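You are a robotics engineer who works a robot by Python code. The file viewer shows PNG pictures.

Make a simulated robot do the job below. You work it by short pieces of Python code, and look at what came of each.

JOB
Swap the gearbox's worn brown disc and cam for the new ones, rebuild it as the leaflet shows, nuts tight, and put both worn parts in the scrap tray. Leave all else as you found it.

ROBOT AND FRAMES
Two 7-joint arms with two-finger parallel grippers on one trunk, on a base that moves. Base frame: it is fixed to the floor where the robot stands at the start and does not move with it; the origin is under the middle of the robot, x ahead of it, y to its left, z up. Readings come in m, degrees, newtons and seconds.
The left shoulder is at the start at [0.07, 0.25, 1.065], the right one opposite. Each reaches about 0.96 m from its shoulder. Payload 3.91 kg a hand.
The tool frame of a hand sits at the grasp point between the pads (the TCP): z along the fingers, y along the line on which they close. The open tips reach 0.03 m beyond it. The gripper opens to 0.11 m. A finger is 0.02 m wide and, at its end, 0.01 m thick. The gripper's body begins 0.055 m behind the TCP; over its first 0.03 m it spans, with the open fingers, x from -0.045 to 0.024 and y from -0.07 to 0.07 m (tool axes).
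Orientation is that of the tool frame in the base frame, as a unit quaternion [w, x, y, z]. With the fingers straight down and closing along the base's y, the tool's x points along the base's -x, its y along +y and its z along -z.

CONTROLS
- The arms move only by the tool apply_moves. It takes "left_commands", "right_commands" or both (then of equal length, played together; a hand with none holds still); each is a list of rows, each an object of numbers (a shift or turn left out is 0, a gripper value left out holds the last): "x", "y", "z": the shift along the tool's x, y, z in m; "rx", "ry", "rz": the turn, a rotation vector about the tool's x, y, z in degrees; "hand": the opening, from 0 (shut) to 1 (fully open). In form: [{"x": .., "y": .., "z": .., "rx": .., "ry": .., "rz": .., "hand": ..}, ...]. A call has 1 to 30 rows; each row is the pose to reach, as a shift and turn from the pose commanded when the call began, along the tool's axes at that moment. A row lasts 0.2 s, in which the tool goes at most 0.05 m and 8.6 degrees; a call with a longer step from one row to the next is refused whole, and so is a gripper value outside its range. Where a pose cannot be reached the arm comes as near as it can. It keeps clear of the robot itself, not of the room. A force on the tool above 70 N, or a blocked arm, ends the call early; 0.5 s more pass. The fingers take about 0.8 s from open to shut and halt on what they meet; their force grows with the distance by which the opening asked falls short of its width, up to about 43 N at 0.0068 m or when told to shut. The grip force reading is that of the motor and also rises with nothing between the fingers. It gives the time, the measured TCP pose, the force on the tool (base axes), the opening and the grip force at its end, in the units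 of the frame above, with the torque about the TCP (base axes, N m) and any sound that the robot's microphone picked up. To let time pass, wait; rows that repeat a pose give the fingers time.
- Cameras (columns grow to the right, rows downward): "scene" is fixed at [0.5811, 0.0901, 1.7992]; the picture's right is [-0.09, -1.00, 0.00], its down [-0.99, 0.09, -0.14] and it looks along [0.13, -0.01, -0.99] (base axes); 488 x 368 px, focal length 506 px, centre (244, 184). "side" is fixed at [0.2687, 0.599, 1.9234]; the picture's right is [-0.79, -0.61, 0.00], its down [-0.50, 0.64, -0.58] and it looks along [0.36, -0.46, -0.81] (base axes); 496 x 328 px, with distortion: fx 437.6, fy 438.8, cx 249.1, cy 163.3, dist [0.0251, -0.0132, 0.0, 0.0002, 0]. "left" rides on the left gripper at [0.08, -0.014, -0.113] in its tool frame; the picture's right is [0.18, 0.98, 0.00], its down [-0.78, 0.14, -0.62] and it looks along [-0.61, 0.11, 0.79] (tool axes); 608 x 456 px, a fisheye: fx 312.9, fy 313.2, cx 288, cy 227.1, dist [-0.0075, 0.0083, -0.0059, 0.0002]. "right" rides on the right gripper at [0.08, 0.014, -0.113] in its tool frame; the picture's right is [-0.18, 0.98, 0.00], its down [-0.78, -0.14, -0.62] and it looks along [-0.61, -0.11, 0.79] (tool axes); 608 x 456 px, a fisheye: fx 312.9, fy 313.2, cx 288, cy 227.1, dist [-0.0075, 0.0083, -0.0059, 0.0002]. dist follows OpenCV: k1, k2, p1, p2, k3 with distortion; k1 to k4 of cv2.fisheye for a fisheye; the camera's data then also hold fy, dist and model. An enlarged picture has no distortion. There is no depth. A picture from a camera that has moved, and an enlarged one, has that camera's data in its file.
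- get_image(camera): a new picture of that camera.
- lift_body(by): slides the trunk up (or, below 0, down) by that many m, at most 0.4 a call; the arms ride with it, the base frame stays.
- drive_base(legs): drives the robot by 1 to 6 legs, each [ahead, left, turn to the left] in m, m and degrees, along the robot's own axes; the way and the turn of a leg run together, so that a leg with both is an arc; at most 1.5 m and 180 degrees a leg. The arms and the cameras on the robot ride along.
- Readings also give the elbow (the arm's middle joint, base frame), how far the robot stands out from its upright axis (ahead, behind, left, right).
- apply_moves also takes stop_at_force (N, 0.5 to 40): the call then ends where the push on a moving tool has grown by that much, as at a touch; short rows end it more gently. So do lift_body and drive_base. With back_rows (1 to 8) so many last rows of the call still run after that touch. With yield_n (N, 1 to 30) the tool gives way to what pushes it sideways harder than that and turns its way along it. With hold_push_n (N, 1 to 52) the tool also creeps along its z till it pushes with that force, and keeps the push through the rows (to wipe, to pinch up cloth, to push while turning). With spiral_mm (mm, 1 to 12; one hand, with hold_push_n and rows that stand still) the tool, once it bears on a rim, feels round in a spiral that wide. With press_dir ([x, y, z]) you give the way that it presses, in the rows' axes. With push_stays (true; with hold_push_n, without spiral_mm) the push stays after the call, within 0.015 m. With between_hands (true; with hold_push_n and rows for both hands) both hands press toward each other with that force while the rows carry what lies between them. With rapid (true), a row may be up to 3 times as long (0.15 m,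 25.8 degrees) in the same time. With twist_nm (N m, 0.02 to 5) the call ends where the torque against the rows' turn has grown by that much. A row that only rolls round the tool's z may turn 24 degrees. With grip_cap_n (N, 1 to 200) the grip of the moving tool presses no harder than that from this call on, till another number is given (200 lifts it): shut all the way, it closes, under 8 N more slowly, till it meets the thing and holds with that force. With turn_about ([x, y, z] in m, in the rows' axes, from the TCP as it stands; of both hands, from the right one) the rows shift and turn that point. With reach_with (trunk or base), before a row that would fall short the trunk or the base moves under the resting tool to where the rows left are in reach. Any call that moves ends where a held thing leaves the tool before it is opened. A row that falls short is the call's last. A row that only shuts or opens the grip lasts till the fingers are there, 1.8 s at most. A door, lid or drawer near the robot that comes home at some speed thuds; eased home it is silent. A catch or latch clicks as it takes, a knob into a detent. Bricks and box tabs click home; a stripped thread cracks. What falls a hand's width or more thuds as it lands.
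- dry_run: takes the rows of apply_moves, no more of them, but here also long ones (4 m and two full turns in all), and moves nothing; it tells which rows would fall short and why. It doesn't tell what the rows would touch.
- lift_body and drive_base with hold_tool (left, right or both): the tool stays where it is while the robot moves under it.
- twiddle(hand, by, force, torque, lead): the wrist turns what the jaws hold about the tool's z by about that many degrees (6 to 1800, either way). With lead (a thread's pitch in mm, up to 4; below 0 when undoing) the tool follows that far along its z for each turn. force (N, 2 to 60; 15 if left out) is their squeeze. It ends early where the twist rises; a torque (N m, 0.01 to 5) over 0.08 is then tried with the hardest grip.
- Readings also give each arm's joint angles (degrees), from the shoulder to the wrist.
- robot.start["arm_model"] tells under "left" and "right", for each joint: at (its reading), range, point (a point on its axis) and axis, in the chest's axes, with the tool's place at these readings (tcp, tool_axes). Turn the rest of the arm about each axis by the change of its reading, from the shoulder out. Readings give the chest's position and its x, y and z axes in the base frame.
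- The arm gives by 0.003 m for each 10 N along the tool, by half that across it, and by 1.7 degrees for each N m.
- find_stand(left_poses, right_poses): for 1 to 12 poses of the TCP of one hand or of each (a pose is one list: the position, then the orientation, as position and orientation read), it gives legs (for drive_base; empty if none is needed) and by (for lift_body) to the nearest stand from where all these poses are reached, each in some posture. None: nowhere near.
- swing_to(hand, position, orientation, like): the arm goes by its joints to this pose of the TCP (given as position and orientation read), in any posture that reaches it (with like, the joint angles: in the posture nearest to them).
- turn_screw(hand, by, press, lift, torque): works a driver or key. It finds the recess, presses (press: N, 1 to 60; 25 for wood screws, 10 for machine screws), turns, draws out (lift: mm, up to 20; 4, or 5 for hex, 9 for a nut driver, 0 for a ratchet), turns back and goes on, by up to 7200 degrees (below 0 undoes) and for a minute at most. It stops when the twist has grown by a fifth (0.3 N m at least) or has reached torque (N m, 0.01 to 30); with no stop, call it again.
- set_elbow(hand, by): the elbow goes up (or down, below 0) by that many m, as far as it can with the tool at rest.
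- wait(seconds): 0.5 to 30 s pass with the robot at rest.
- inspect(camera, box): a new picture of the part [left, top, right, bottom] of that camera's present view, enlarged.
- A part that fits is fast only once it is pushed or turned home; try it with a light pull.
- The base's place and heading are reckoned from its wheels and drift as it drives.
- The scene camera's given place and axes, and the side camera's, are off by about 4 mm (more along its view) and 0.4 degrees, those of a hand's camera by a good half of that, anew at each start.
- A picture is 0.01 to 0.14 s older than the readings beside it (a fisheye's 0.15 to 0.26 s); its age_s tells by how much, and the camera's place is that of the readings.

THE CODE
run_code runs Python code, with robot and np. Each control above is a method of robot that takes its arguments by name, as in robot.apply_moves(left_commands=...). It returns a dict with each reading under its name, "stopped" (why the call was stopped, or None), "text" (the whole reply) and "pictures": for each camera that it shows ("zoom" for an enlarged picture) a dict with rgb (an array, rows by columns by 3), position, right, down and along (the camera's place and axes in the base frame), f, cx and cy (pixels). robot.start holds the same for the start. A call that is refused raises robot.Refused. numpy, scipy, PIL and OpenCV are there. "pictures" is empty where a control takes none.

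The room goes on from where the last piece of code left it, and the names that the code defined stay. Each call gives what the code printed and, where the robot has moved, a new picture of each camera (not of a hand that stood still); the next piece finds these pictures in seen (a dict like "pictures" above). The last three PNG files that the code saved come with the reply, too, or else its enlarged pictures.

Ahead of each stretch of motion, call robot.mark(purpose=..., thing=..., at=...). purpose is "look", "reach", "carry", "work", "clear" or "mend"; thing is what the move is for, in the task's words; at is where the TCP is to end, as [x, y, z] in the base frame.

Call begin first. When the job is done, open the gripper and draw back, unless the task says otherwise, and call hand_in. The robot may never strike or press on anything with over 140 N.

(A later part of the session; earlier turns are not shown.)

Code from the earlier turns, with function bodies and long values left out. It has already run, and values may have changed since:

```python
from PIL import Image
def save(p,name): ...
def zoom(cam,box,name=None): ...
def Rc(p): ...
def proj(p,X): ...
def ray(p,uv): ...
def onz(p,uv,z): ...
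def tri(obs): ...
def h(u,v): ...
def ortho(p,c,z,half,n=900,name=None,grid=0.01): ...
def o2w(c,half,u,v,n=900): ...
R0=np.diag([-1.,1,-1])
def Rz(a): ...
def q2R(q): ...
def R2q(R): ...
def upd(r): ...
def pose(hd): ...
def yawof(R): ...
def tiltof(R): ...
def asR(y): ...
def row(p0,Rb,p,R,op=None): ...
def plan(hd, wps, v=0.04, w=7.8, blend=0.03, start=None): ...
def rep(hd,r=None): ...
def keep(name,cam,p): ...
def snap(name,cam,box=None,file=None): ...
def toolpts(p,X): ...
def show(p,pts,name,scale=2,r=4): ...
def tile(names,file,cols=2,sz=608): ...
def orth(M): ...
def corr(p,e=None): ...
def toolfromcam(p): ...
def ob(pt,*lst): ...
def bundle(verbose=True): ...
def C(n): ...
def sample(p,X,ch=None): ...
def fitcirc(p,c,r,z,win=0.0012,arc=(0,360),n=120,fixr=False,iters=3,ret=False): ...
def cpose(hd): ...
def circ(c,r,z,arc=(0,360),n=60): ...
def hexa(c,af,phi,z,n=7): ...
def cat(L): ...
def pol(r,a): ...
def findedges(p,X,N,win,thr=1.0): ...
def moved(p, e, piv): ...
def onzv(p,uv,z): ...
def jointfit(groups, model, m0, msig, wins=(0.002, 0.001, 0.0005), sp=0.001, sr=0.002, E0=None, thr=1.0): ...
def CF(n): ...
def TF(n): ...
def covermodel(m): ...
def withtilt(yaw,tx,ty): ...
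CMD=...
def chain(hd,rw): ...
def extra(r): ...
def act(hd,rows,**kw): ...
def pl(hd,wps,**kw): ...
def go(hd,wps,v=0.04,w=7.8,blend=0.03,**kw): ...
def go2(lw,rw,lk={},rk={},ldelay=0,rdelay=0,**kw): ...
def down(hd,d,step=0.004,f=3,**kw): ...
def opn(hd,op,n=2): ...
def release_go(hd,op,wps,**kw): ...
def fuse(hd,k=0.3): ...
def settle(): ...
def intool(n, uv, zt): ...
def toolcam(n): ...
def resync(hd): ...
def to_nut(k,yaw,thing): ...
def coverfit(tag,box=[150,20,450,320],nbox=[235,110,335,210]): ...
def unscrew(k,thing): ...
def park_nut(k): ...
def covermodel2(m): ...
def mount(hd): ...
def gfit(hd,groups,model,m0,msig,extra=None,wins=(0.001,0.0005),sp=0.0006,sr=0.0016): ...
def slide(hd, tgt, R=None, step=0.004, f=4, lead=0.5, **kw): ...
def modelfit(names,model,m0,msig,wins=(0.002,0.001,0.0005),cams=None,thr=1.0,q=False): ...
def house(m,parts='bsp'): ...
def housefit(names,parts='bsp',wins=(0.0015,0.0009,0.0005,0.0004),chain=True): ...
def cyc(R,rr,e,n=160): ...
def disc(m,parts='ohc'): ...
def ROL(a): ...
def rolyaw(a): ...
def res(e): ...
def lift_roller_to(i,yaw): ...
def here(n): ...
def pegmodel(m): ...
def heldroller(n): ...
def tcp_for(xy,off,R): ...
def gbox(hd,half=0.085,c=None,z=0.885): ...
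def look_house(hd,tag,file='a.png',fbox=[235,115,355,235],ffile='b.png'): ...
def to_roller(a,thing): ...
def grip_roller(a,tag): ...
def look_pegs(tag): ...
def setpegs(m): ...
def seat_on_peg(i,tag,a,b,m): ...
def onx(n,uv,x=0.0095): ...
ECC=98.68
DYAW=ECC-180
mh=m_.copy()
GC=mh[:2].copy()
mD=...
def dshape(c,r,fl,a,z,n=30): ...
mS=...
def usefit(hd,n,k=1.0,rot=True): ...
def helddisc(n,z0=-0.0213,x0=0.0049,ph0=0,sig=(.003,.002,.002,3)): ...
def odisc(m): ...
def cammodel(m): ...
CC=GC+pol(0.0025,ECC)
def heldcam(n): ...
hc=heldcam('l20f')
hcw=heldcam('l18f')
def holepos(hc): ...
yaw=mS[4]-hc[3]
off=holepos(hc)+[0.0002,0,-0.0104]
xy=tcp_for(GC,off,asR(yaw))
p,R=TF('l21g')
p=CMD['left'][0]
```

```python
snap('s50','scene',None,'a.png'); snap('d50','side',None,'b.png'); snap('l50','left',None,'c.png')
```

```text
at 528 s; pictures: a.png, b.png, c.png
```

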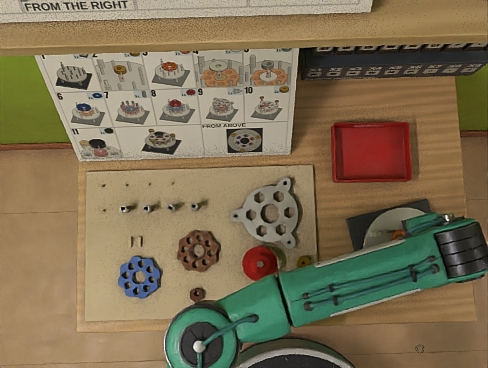

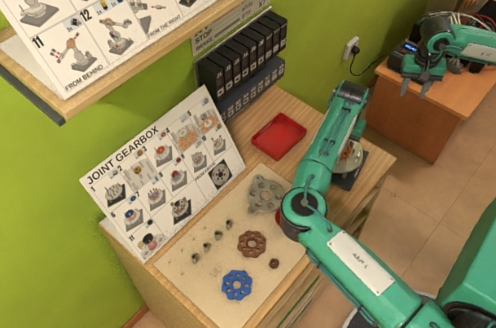

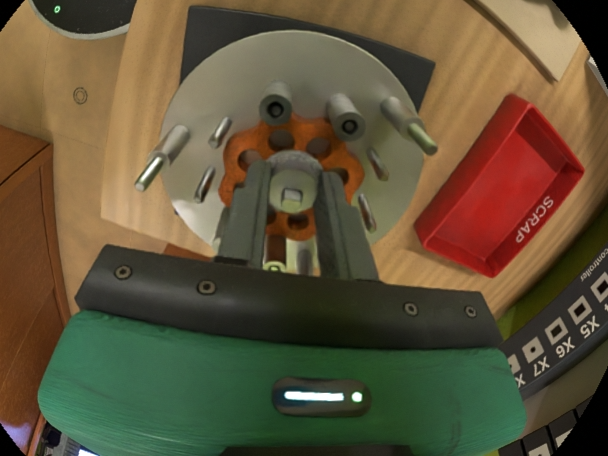

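```python
snap('s51','scene',[40,45,300,170],'a.png'); snap('s52','scene',[105,240,175,310],'b.png'); snap('d51','side',[75,85,250,260],'c.png')
print(mD, mh)
```

```text
[ 0.5557 -0.1983  0.8824 98.7088  0.0456  0.0079  0.0025  0.0252  0.0066  0.0128] [  0.556   -0.2009 -61.2755   0.0769   0.8586   0.0653   0.9143   0.002    0.0455   0.8895   0.0018   0.8923   0.0058]
at 528 s; pictures: a.png, b.png, c.png
```

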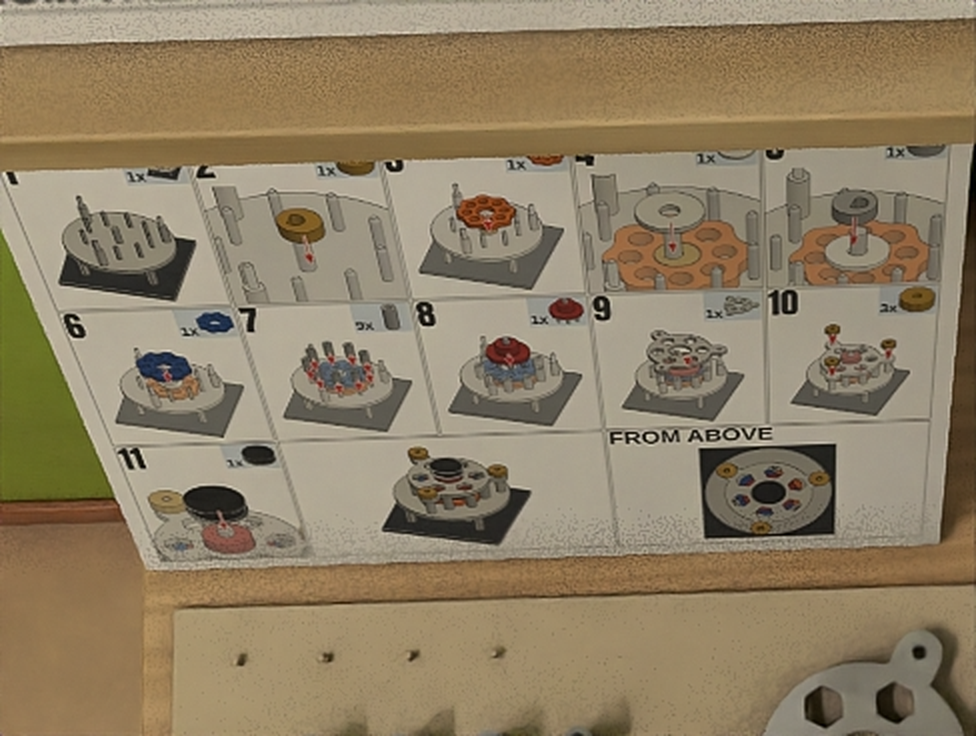

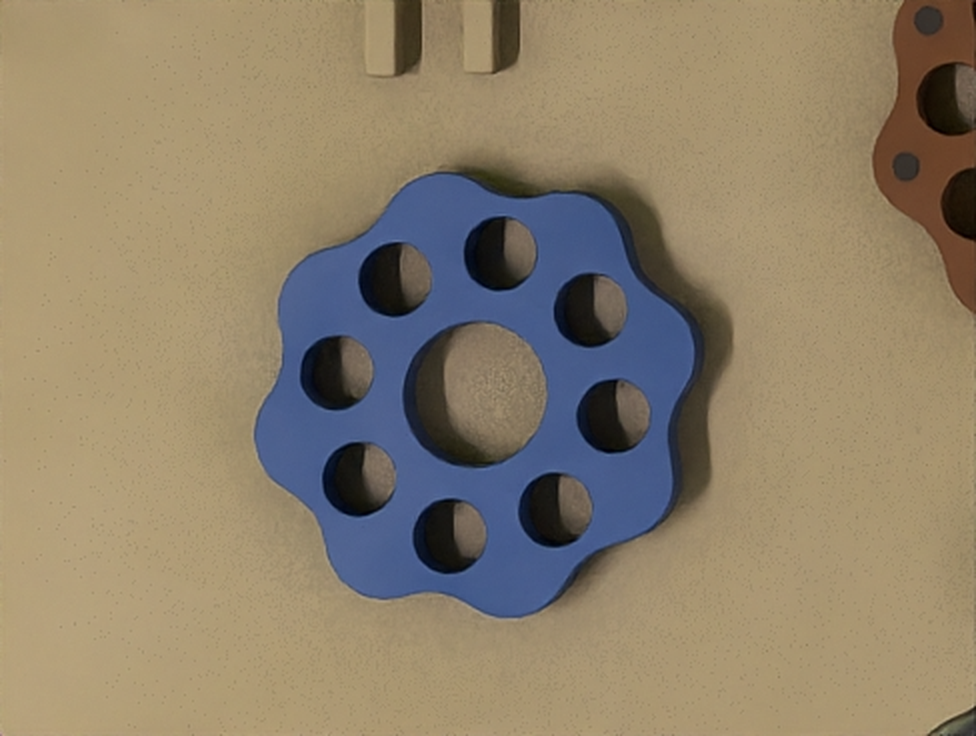

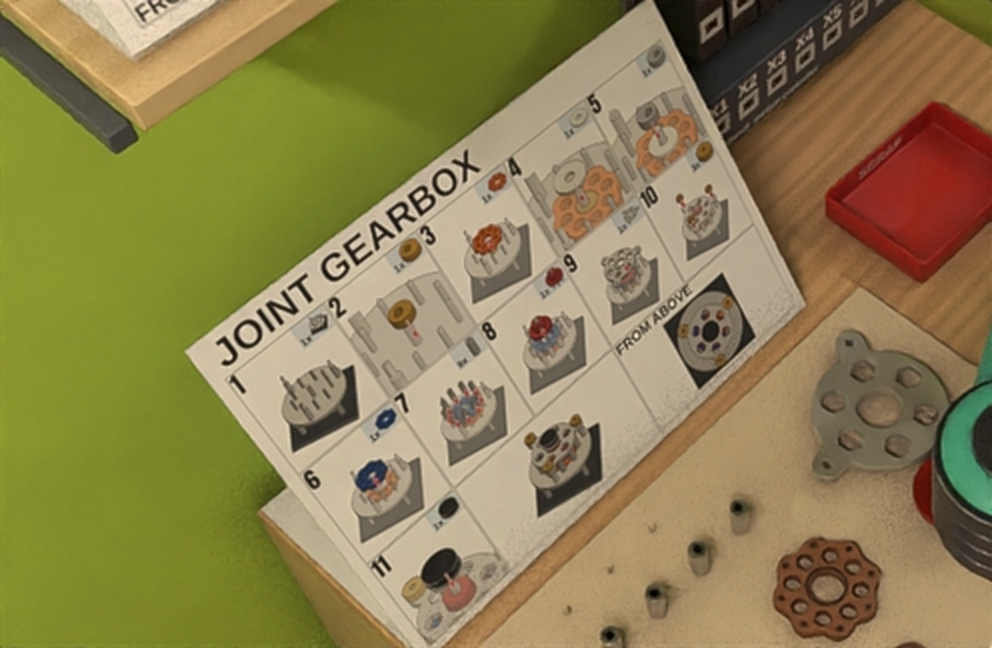

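```python
usefit('left','l22g')
p,R=CMD['left']; p=p.copy()
robot.mark(purpose='clear',thing='new cam',at=[float(p[0]),float(p[1]),0.975])
act('left',[dict(hand=0.034/0.11)])
BD=np.array([0.548,0.2984]); BYAW=-36.35
t=tcp_for(BD,[0.0047,0,0],asR(BYAW))
robot.mark(purpose='reach',thing='new blue disc',at=[float(t[0]),float(t[1]),0.840])
p,R=CMD['left']
wp=[([p[0],p[1],0.945],R,0.034),([p[0],p[1],0.99],R,0.034),([t[0],t[1]-0.06,0.97],BYAW,0.092),([t[0],t[1],0.93],BYAW,0.092),([t[0],t[1],0.872],BYAW,0.092)]
print(len(pl('left',wp,blend=0.025)))
go('left',wp,blend=0.025); settle()
snap('l51g','left',[160,20,440,280],'a.png'); here('l51g')
m=modelfit(['l51g'],lambda m:disc(np.r_[m,mD[4:]]),[BD[0],BD[1],0.818,143.65],[.003,.003,.002,3],wins=(0.003,0.0015,0.0007,0.0004),thr=0.5)
show(CF('l51g'),disc(np.r_[m,mD[4:]])[0],'a.png',r=1)
snap('s53','scene',[335,185,465,285],'b.png')
```

```text
l t=528.8 p=[ 0.5553 -0.1988  0.9048] yaw=-79.77 tilt=[-0.18  0.15] F=[-0.3, 0.6, 0.0] T=[0.0, -0.05, 0.01] op=0.0336 g=0.1 stop=None
   est [ 0.5561 -0.1985  0.9045] meas-chain mm [-0.3  0.4 -0.3] deg [ 0.12  0.19 -0.04]
19
l t=533.7 p=[0.5434 0.2997 0.8703] yaw=-36.47 tilt=[ 0.07 -0.14] F=[-1.1, -0.6, 0.5] T=[-0.06, -0.01, -0.03] op=0.0917 g=0.1 stop=None
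   est [0.5441 0.3006 0.8715] meas-chain mm [-0.4 -1.9 -1.8] deg [-0.11 -0.08 -0.11]
  fit [  0.5478   0.3018   0.8187 143.682 ] n 400 inl 367
at 534 s; pictures: scene, left, side, a.png, b.png
```

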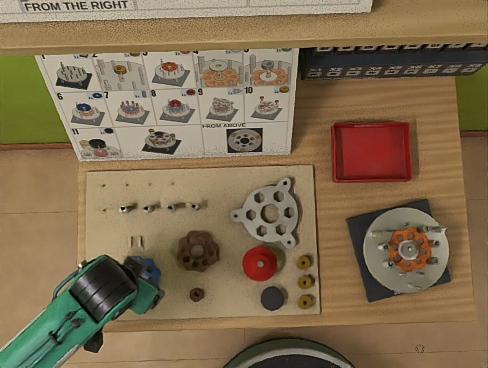

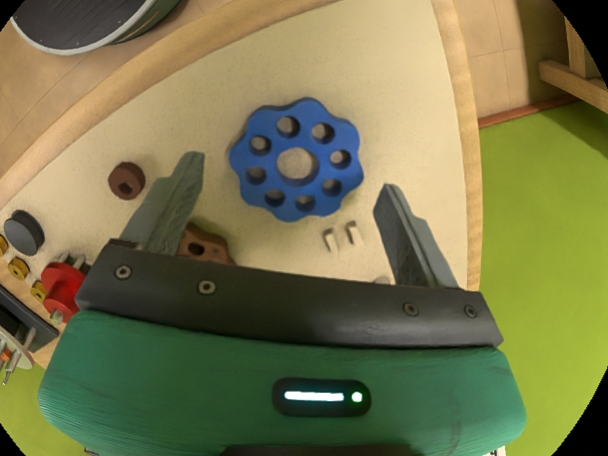

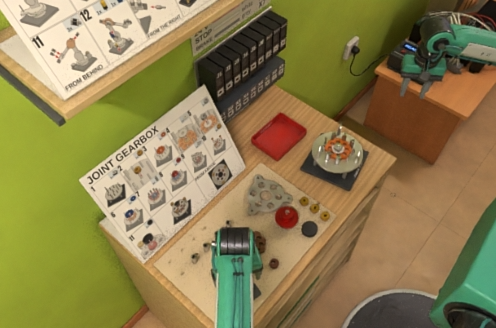

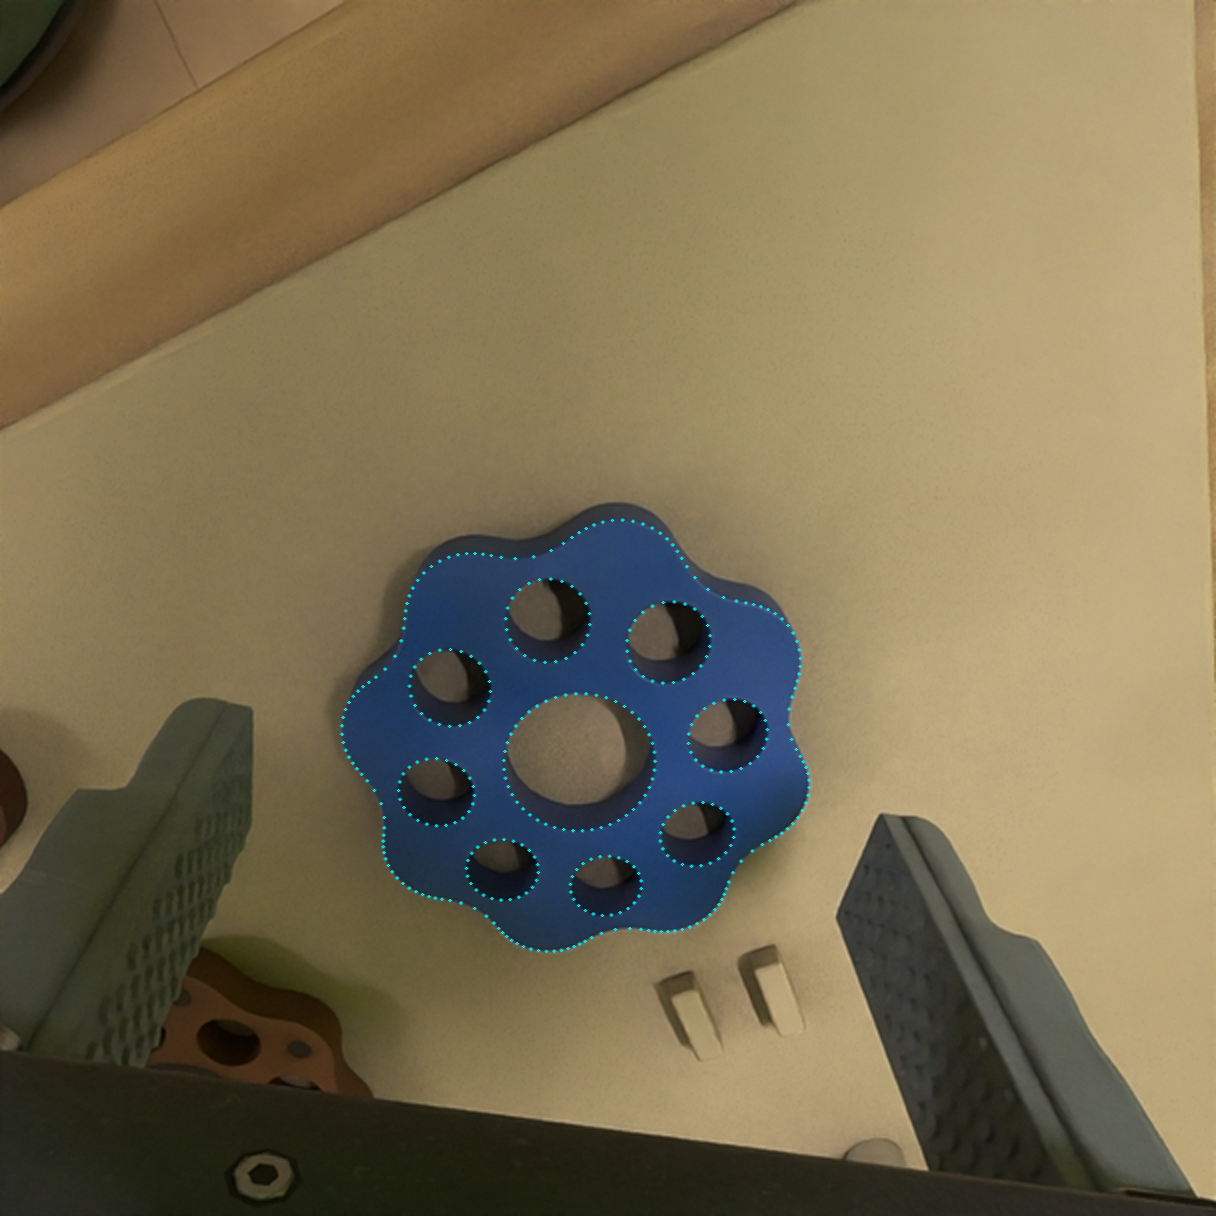

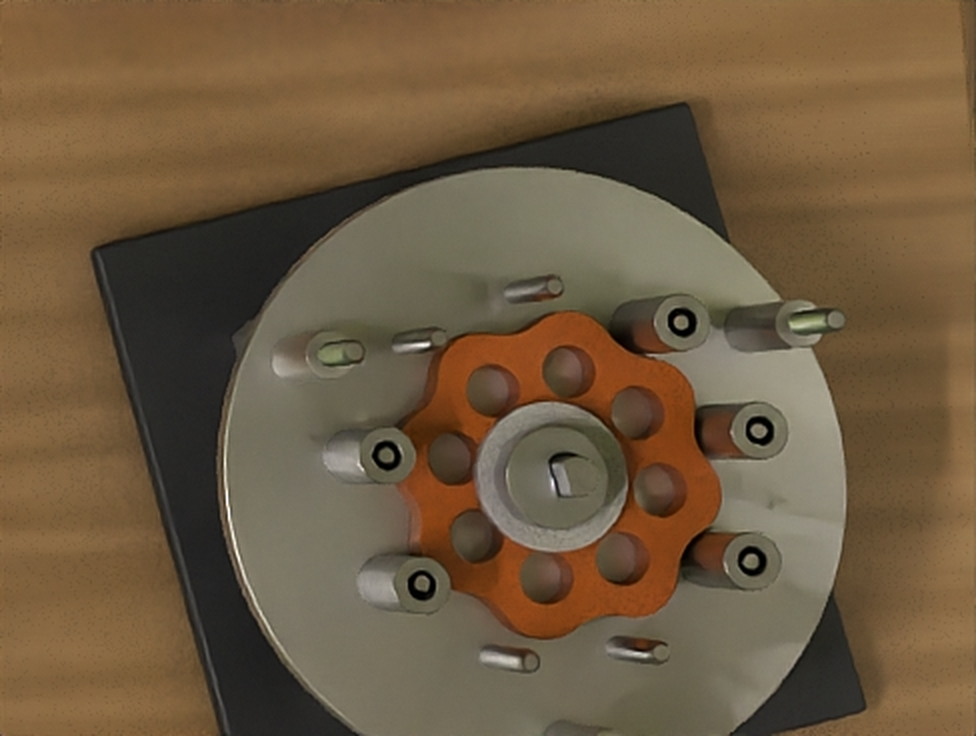

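```python
BYAW=m[3]-180; t=tcp_for(m[:2],[0.0045,0,0],asR(BYAW))
slide('left',[t[0],t[1],m[2]+0.0215],R=BYAW,step=0.008,f=None,lead=0.6)
act('left',[dict(hand=0.0)],grip_cap_n=20); settle()
snap('l52g','left',[190,60,400,270],'a.png'); hd_=helddisc('l52g')
show(toolcam('l52g'),disc(np.r_[hd_,mD[4:]])[0],'a.png',r=1)
```

```text
l t=535.4 p=[0.5443 0.3046 0.8396] yaw=-36.47 tilt=[ 0.07 -0.14] F=[-0.9, -0.5, 0.7] T=[-0.02, -0.01, 0.02] op=0.0917 g=0.0 stop=None
   est [0.5442 0.3043 0.8399] meas-chain mm [ 0.1 -0.7 -1. ] deg [-0.09 -0.05 -0.11]
l t=536.7 p=[0.544  0.3049 0.8396] yaw=-36.47 tilt=[-0.18  0.18] F=[-0.2, -1.1, 0.9] T=[0.0, 0.01, 0.0] op=0.0798 g=20.1 stop=None
   est [0.5443 0.3043 0.8398] meas-chain mm [ 0.5  0.2 -0.3] deg [ 0.11  0.13 -0.17]
  fit [ 0.0048 -0.0002 -0.0219  0.1109] n 400 inl 385
at 537 s; pictures: scene, left, side, a.png
```

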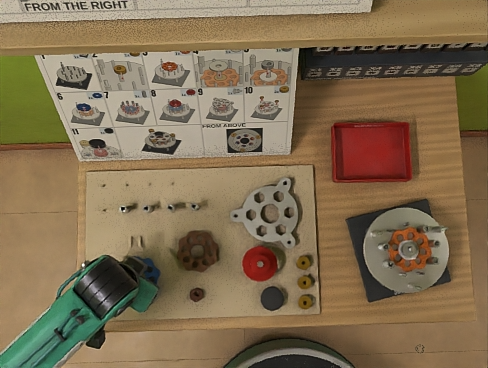

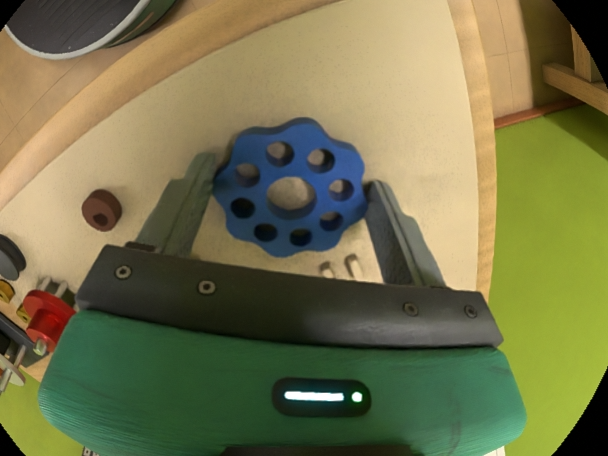

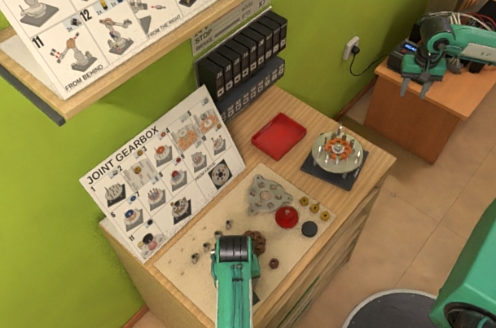

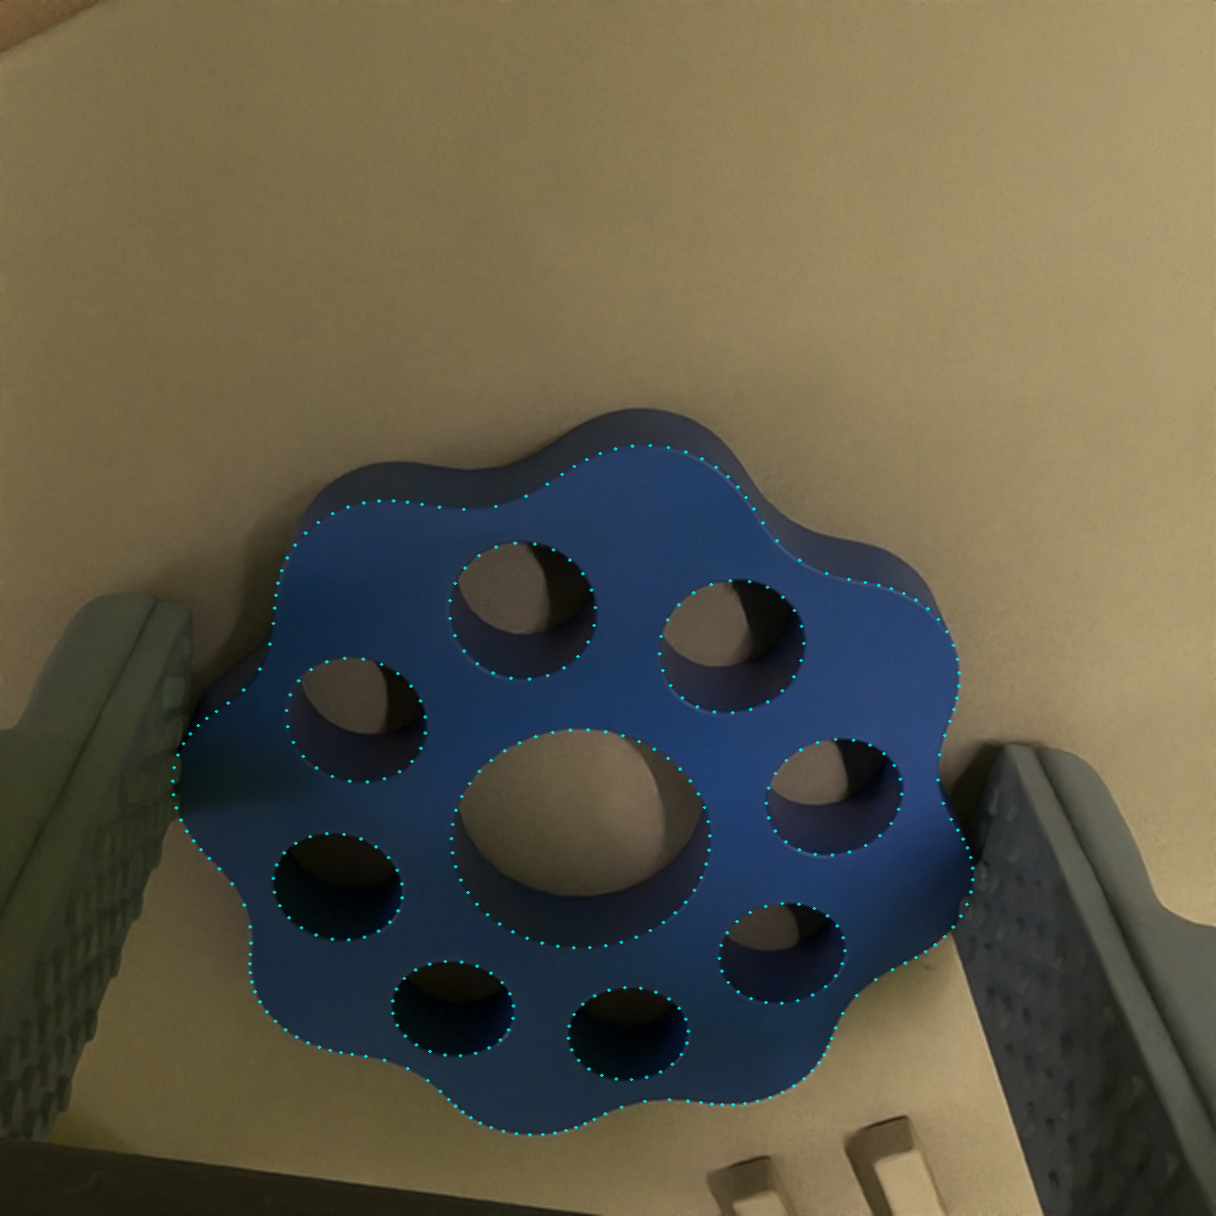

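```python
DY=DYAW-hd_[3]; CT=GC+pol(0.0025,ECC); t=tcp_for(CT,[hd_[0],hd_[1],0],asR(DY))
robot.mark(purpose='carry',thing='new blue disc',at=[float(t[0]),float(t[1]),0.9043])
p,R=CMD['left']
wp=[([p[0],p[1],0.88],R,None),([p[0],p[1]-0.08,0.975],BYAW-5,None),([t[0],t[1],0.99],DY,None),([t[0],t[1],0.955],DY,None),([t[0],t[1],0.9295],DY,None)]
print(len(pl('left',wp,blend=0.025)))
go('left',wp,blend=0.025); settle()
look_house('left','l53',fbox=[190,60,400,270])
hd2=helddisc('l53f',z0=hd_[2],x0=hd_[0]); print(t,DY)
```

```text
19
l t=542.2 p=[ 0.557  -0.1929  0.9281] yaw=-81.24 tilt=[-0.09  0.07] F=[0.3, 0.1, -1.1] T=[0.01, 0.0, 0.02] op=0.0798 g=20.4 stop=None
   est [ 0.5557 -0.1935  0.9292] meas-chain mm [ 1.9  0.3 -0.9] deg [0.01 0.09 0.21]
l53g fit [ 0.557  -0.1935  0.9287] -81.21 [-0.17 -0.  ] | cam-fit [ 0.13 -0.33  0.26] [-0.04 -0.05 -0.  ] | read-fit [ 0.03  0.45 -0.64] n [287, 104, 197]
  fit [ 0.0047 -0.0003 -0.0217  0.1028] n 400 inl 363
[ 0.5551 -0.1936] -81.43094125788816
at 543 s; pictures: scene, left, side, b.png, a.png
```

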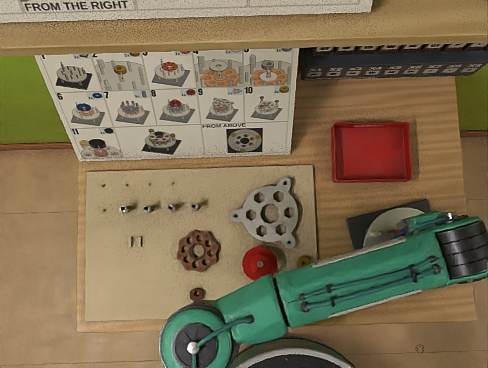

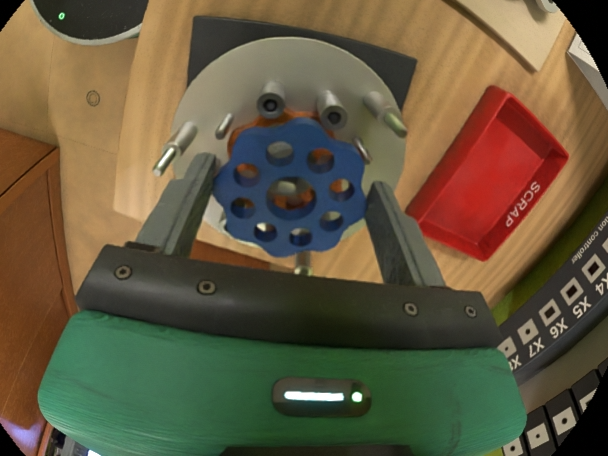

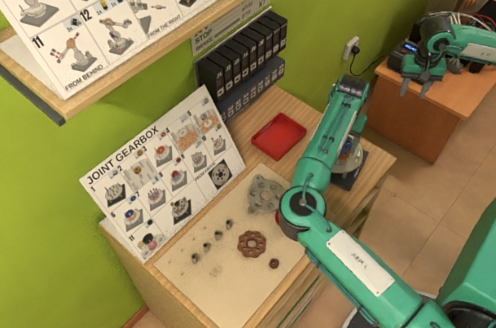

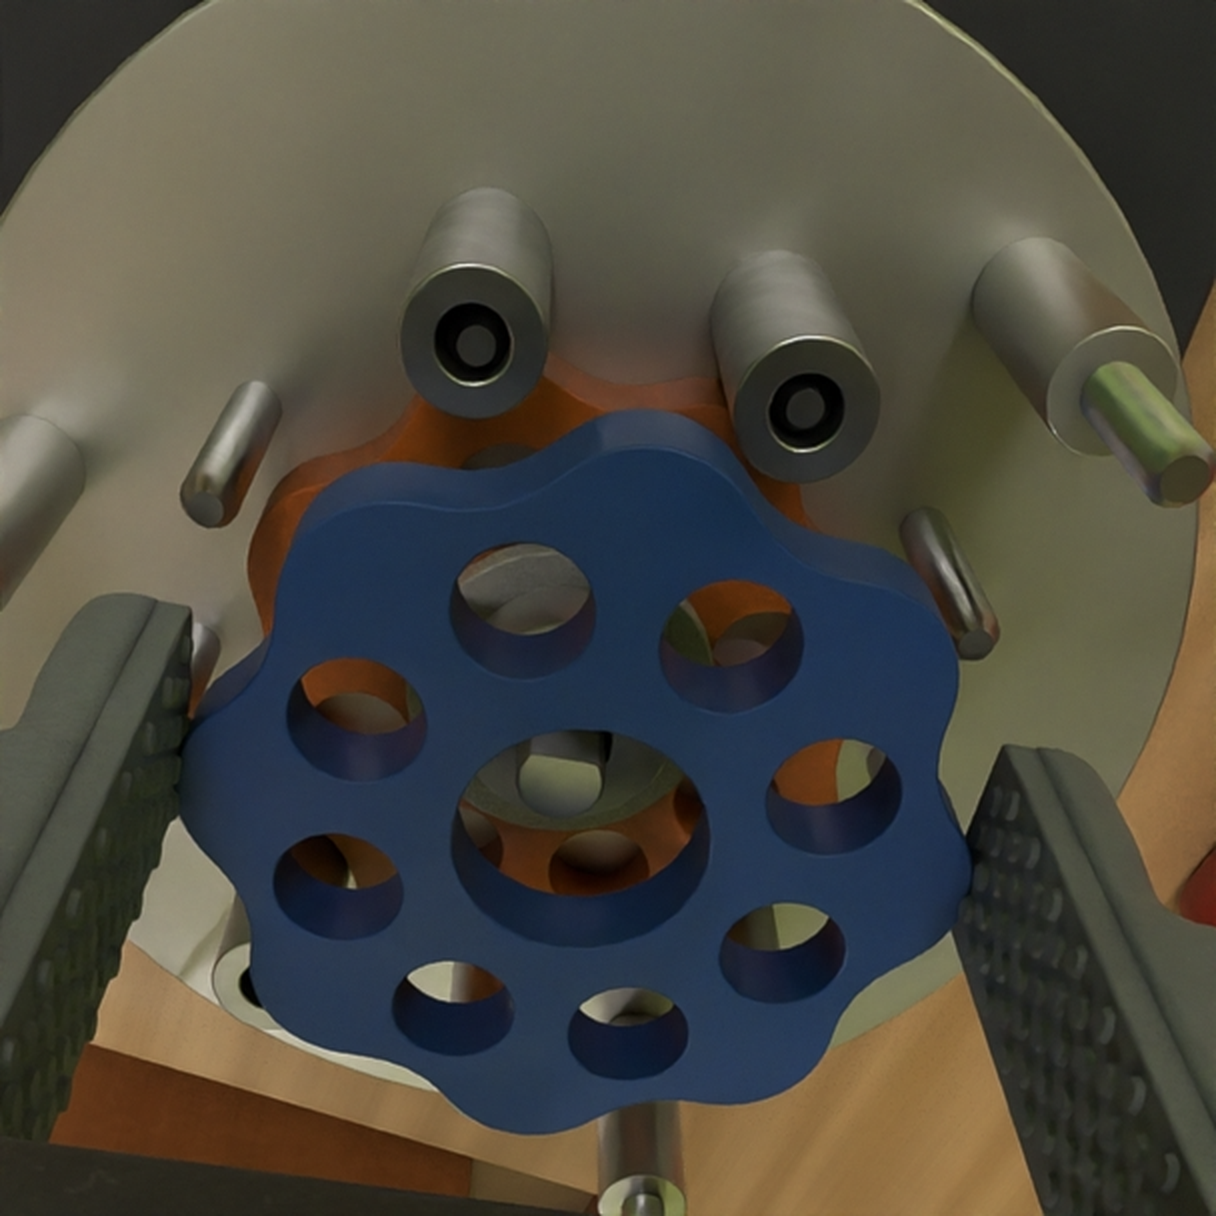

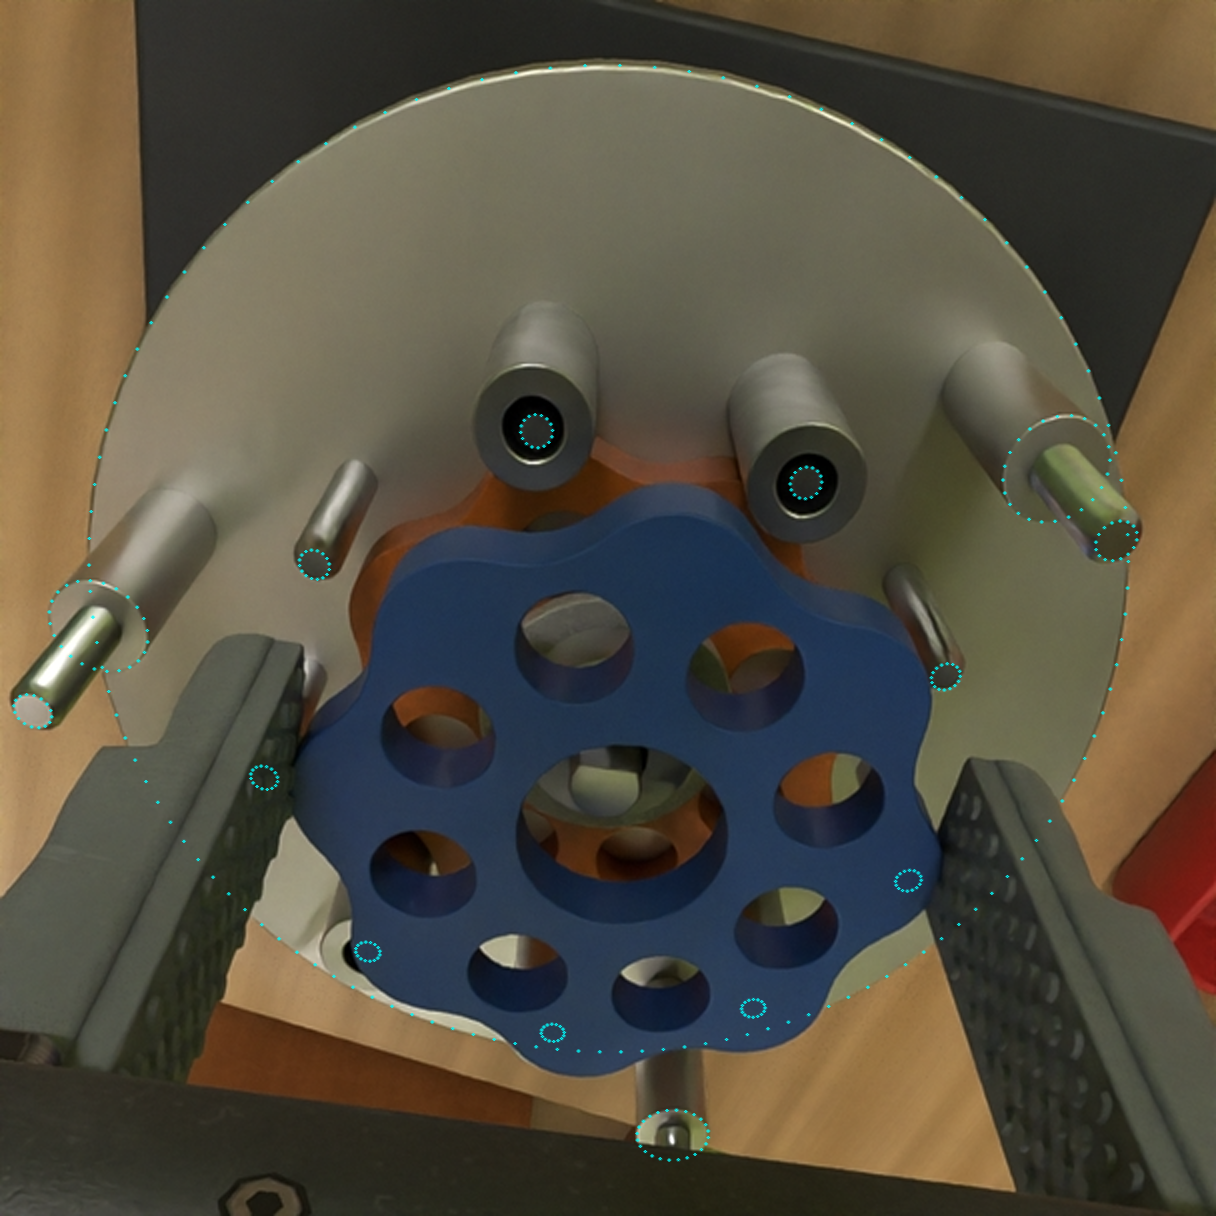

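```python
c=CF('l53f')
X=np.vstack([circ(CT,0.0124,0.8824,n=120)[0],circ(GC,0.0175,0.8724,n=120)[0]])
show(c,X,'a.png',r=1)
im=Image.open('a.png').crop((420,500,840,980)).resize((1050,1200),Image.LANCZOS); im.save('a.png')
print(CT, CC, TF('l22g')[0])
```

```text
[ 0.5556 -0.1984] [ 0.5556 -0.1984] [ 0.5562 -0.1986  0.9046]
at 543 s; pictures: a.png
```

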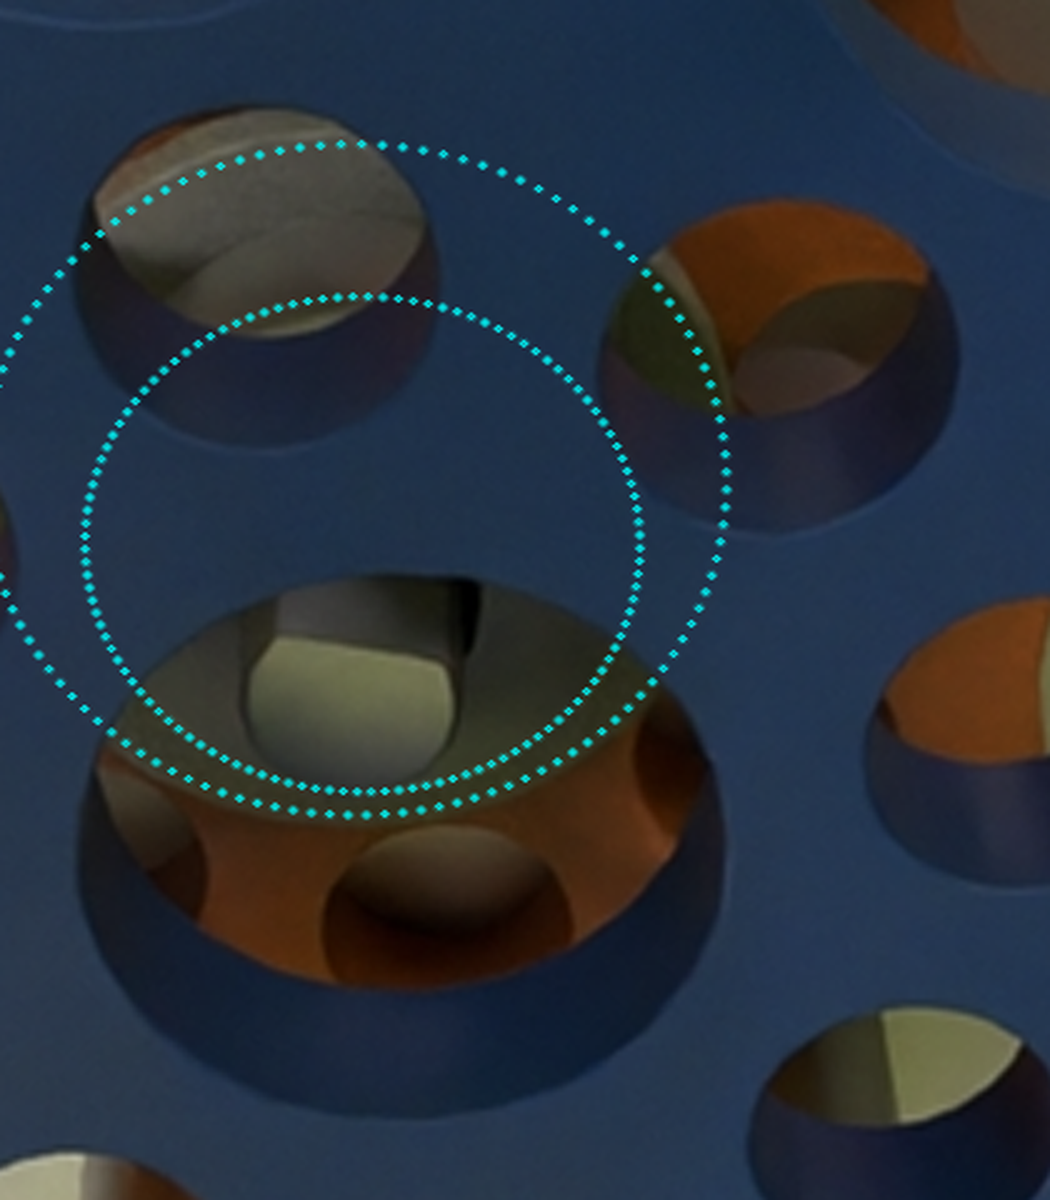

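```python
usefit('left','l53g')
t=tcp_for(CT+[0.0002,-0.0001],[0.00475,-0.00025,0],asR(DY))
r=slide('left',[t[0],t[1],0.9036],R=DY,step=0.0025,f=4,lead=0.2); settle(); rep('left')
look_house('left','l54',fbox=[190,60,400,270]); hd3=helddisc('l54f',z0=hd_[2],x0=hd_[0])
```

```text
l t=545.2 p=[ 0.5546 -0.1945  0.9049] yaw=-81.24 tilt=[-0.09  0.07] F=[0.1, 0.6, -0.4] T=[-0.01, -0.01, -0.01] op=0.0798 g=19.9 stop=None
   est [ 0.5552 -0.1941  0.9039] meas-chain mm [-0.5 -1.2  1. ] deg [0.01 0.12 0.2 ]
l t=545.7 p=[ 0.5545 -0.1945  0.9049] yaw=-81.24 tilt=[-0.09  0.07] F=[0.2, -0.2, -1.4] T=[-0.01, 0.03, 0.0] op=0.0798 g=20.7 stop=None
l54g fit [ 0.555  -0.1945  0.9046] -81.20 [-0.07 -0.  ] | cam-fit [ 0.12 -1.01 -0.27] [-0.05  0.07 -0.02] | read-fit [-0.52 -0.02  0.32] n [301, 142, 176]
  fit [ 0.0047 -0.0002 -0.0218  0.1026] n 400 inl 366
at 546 s; pictures: scene, left, side, b.png, a.png
```

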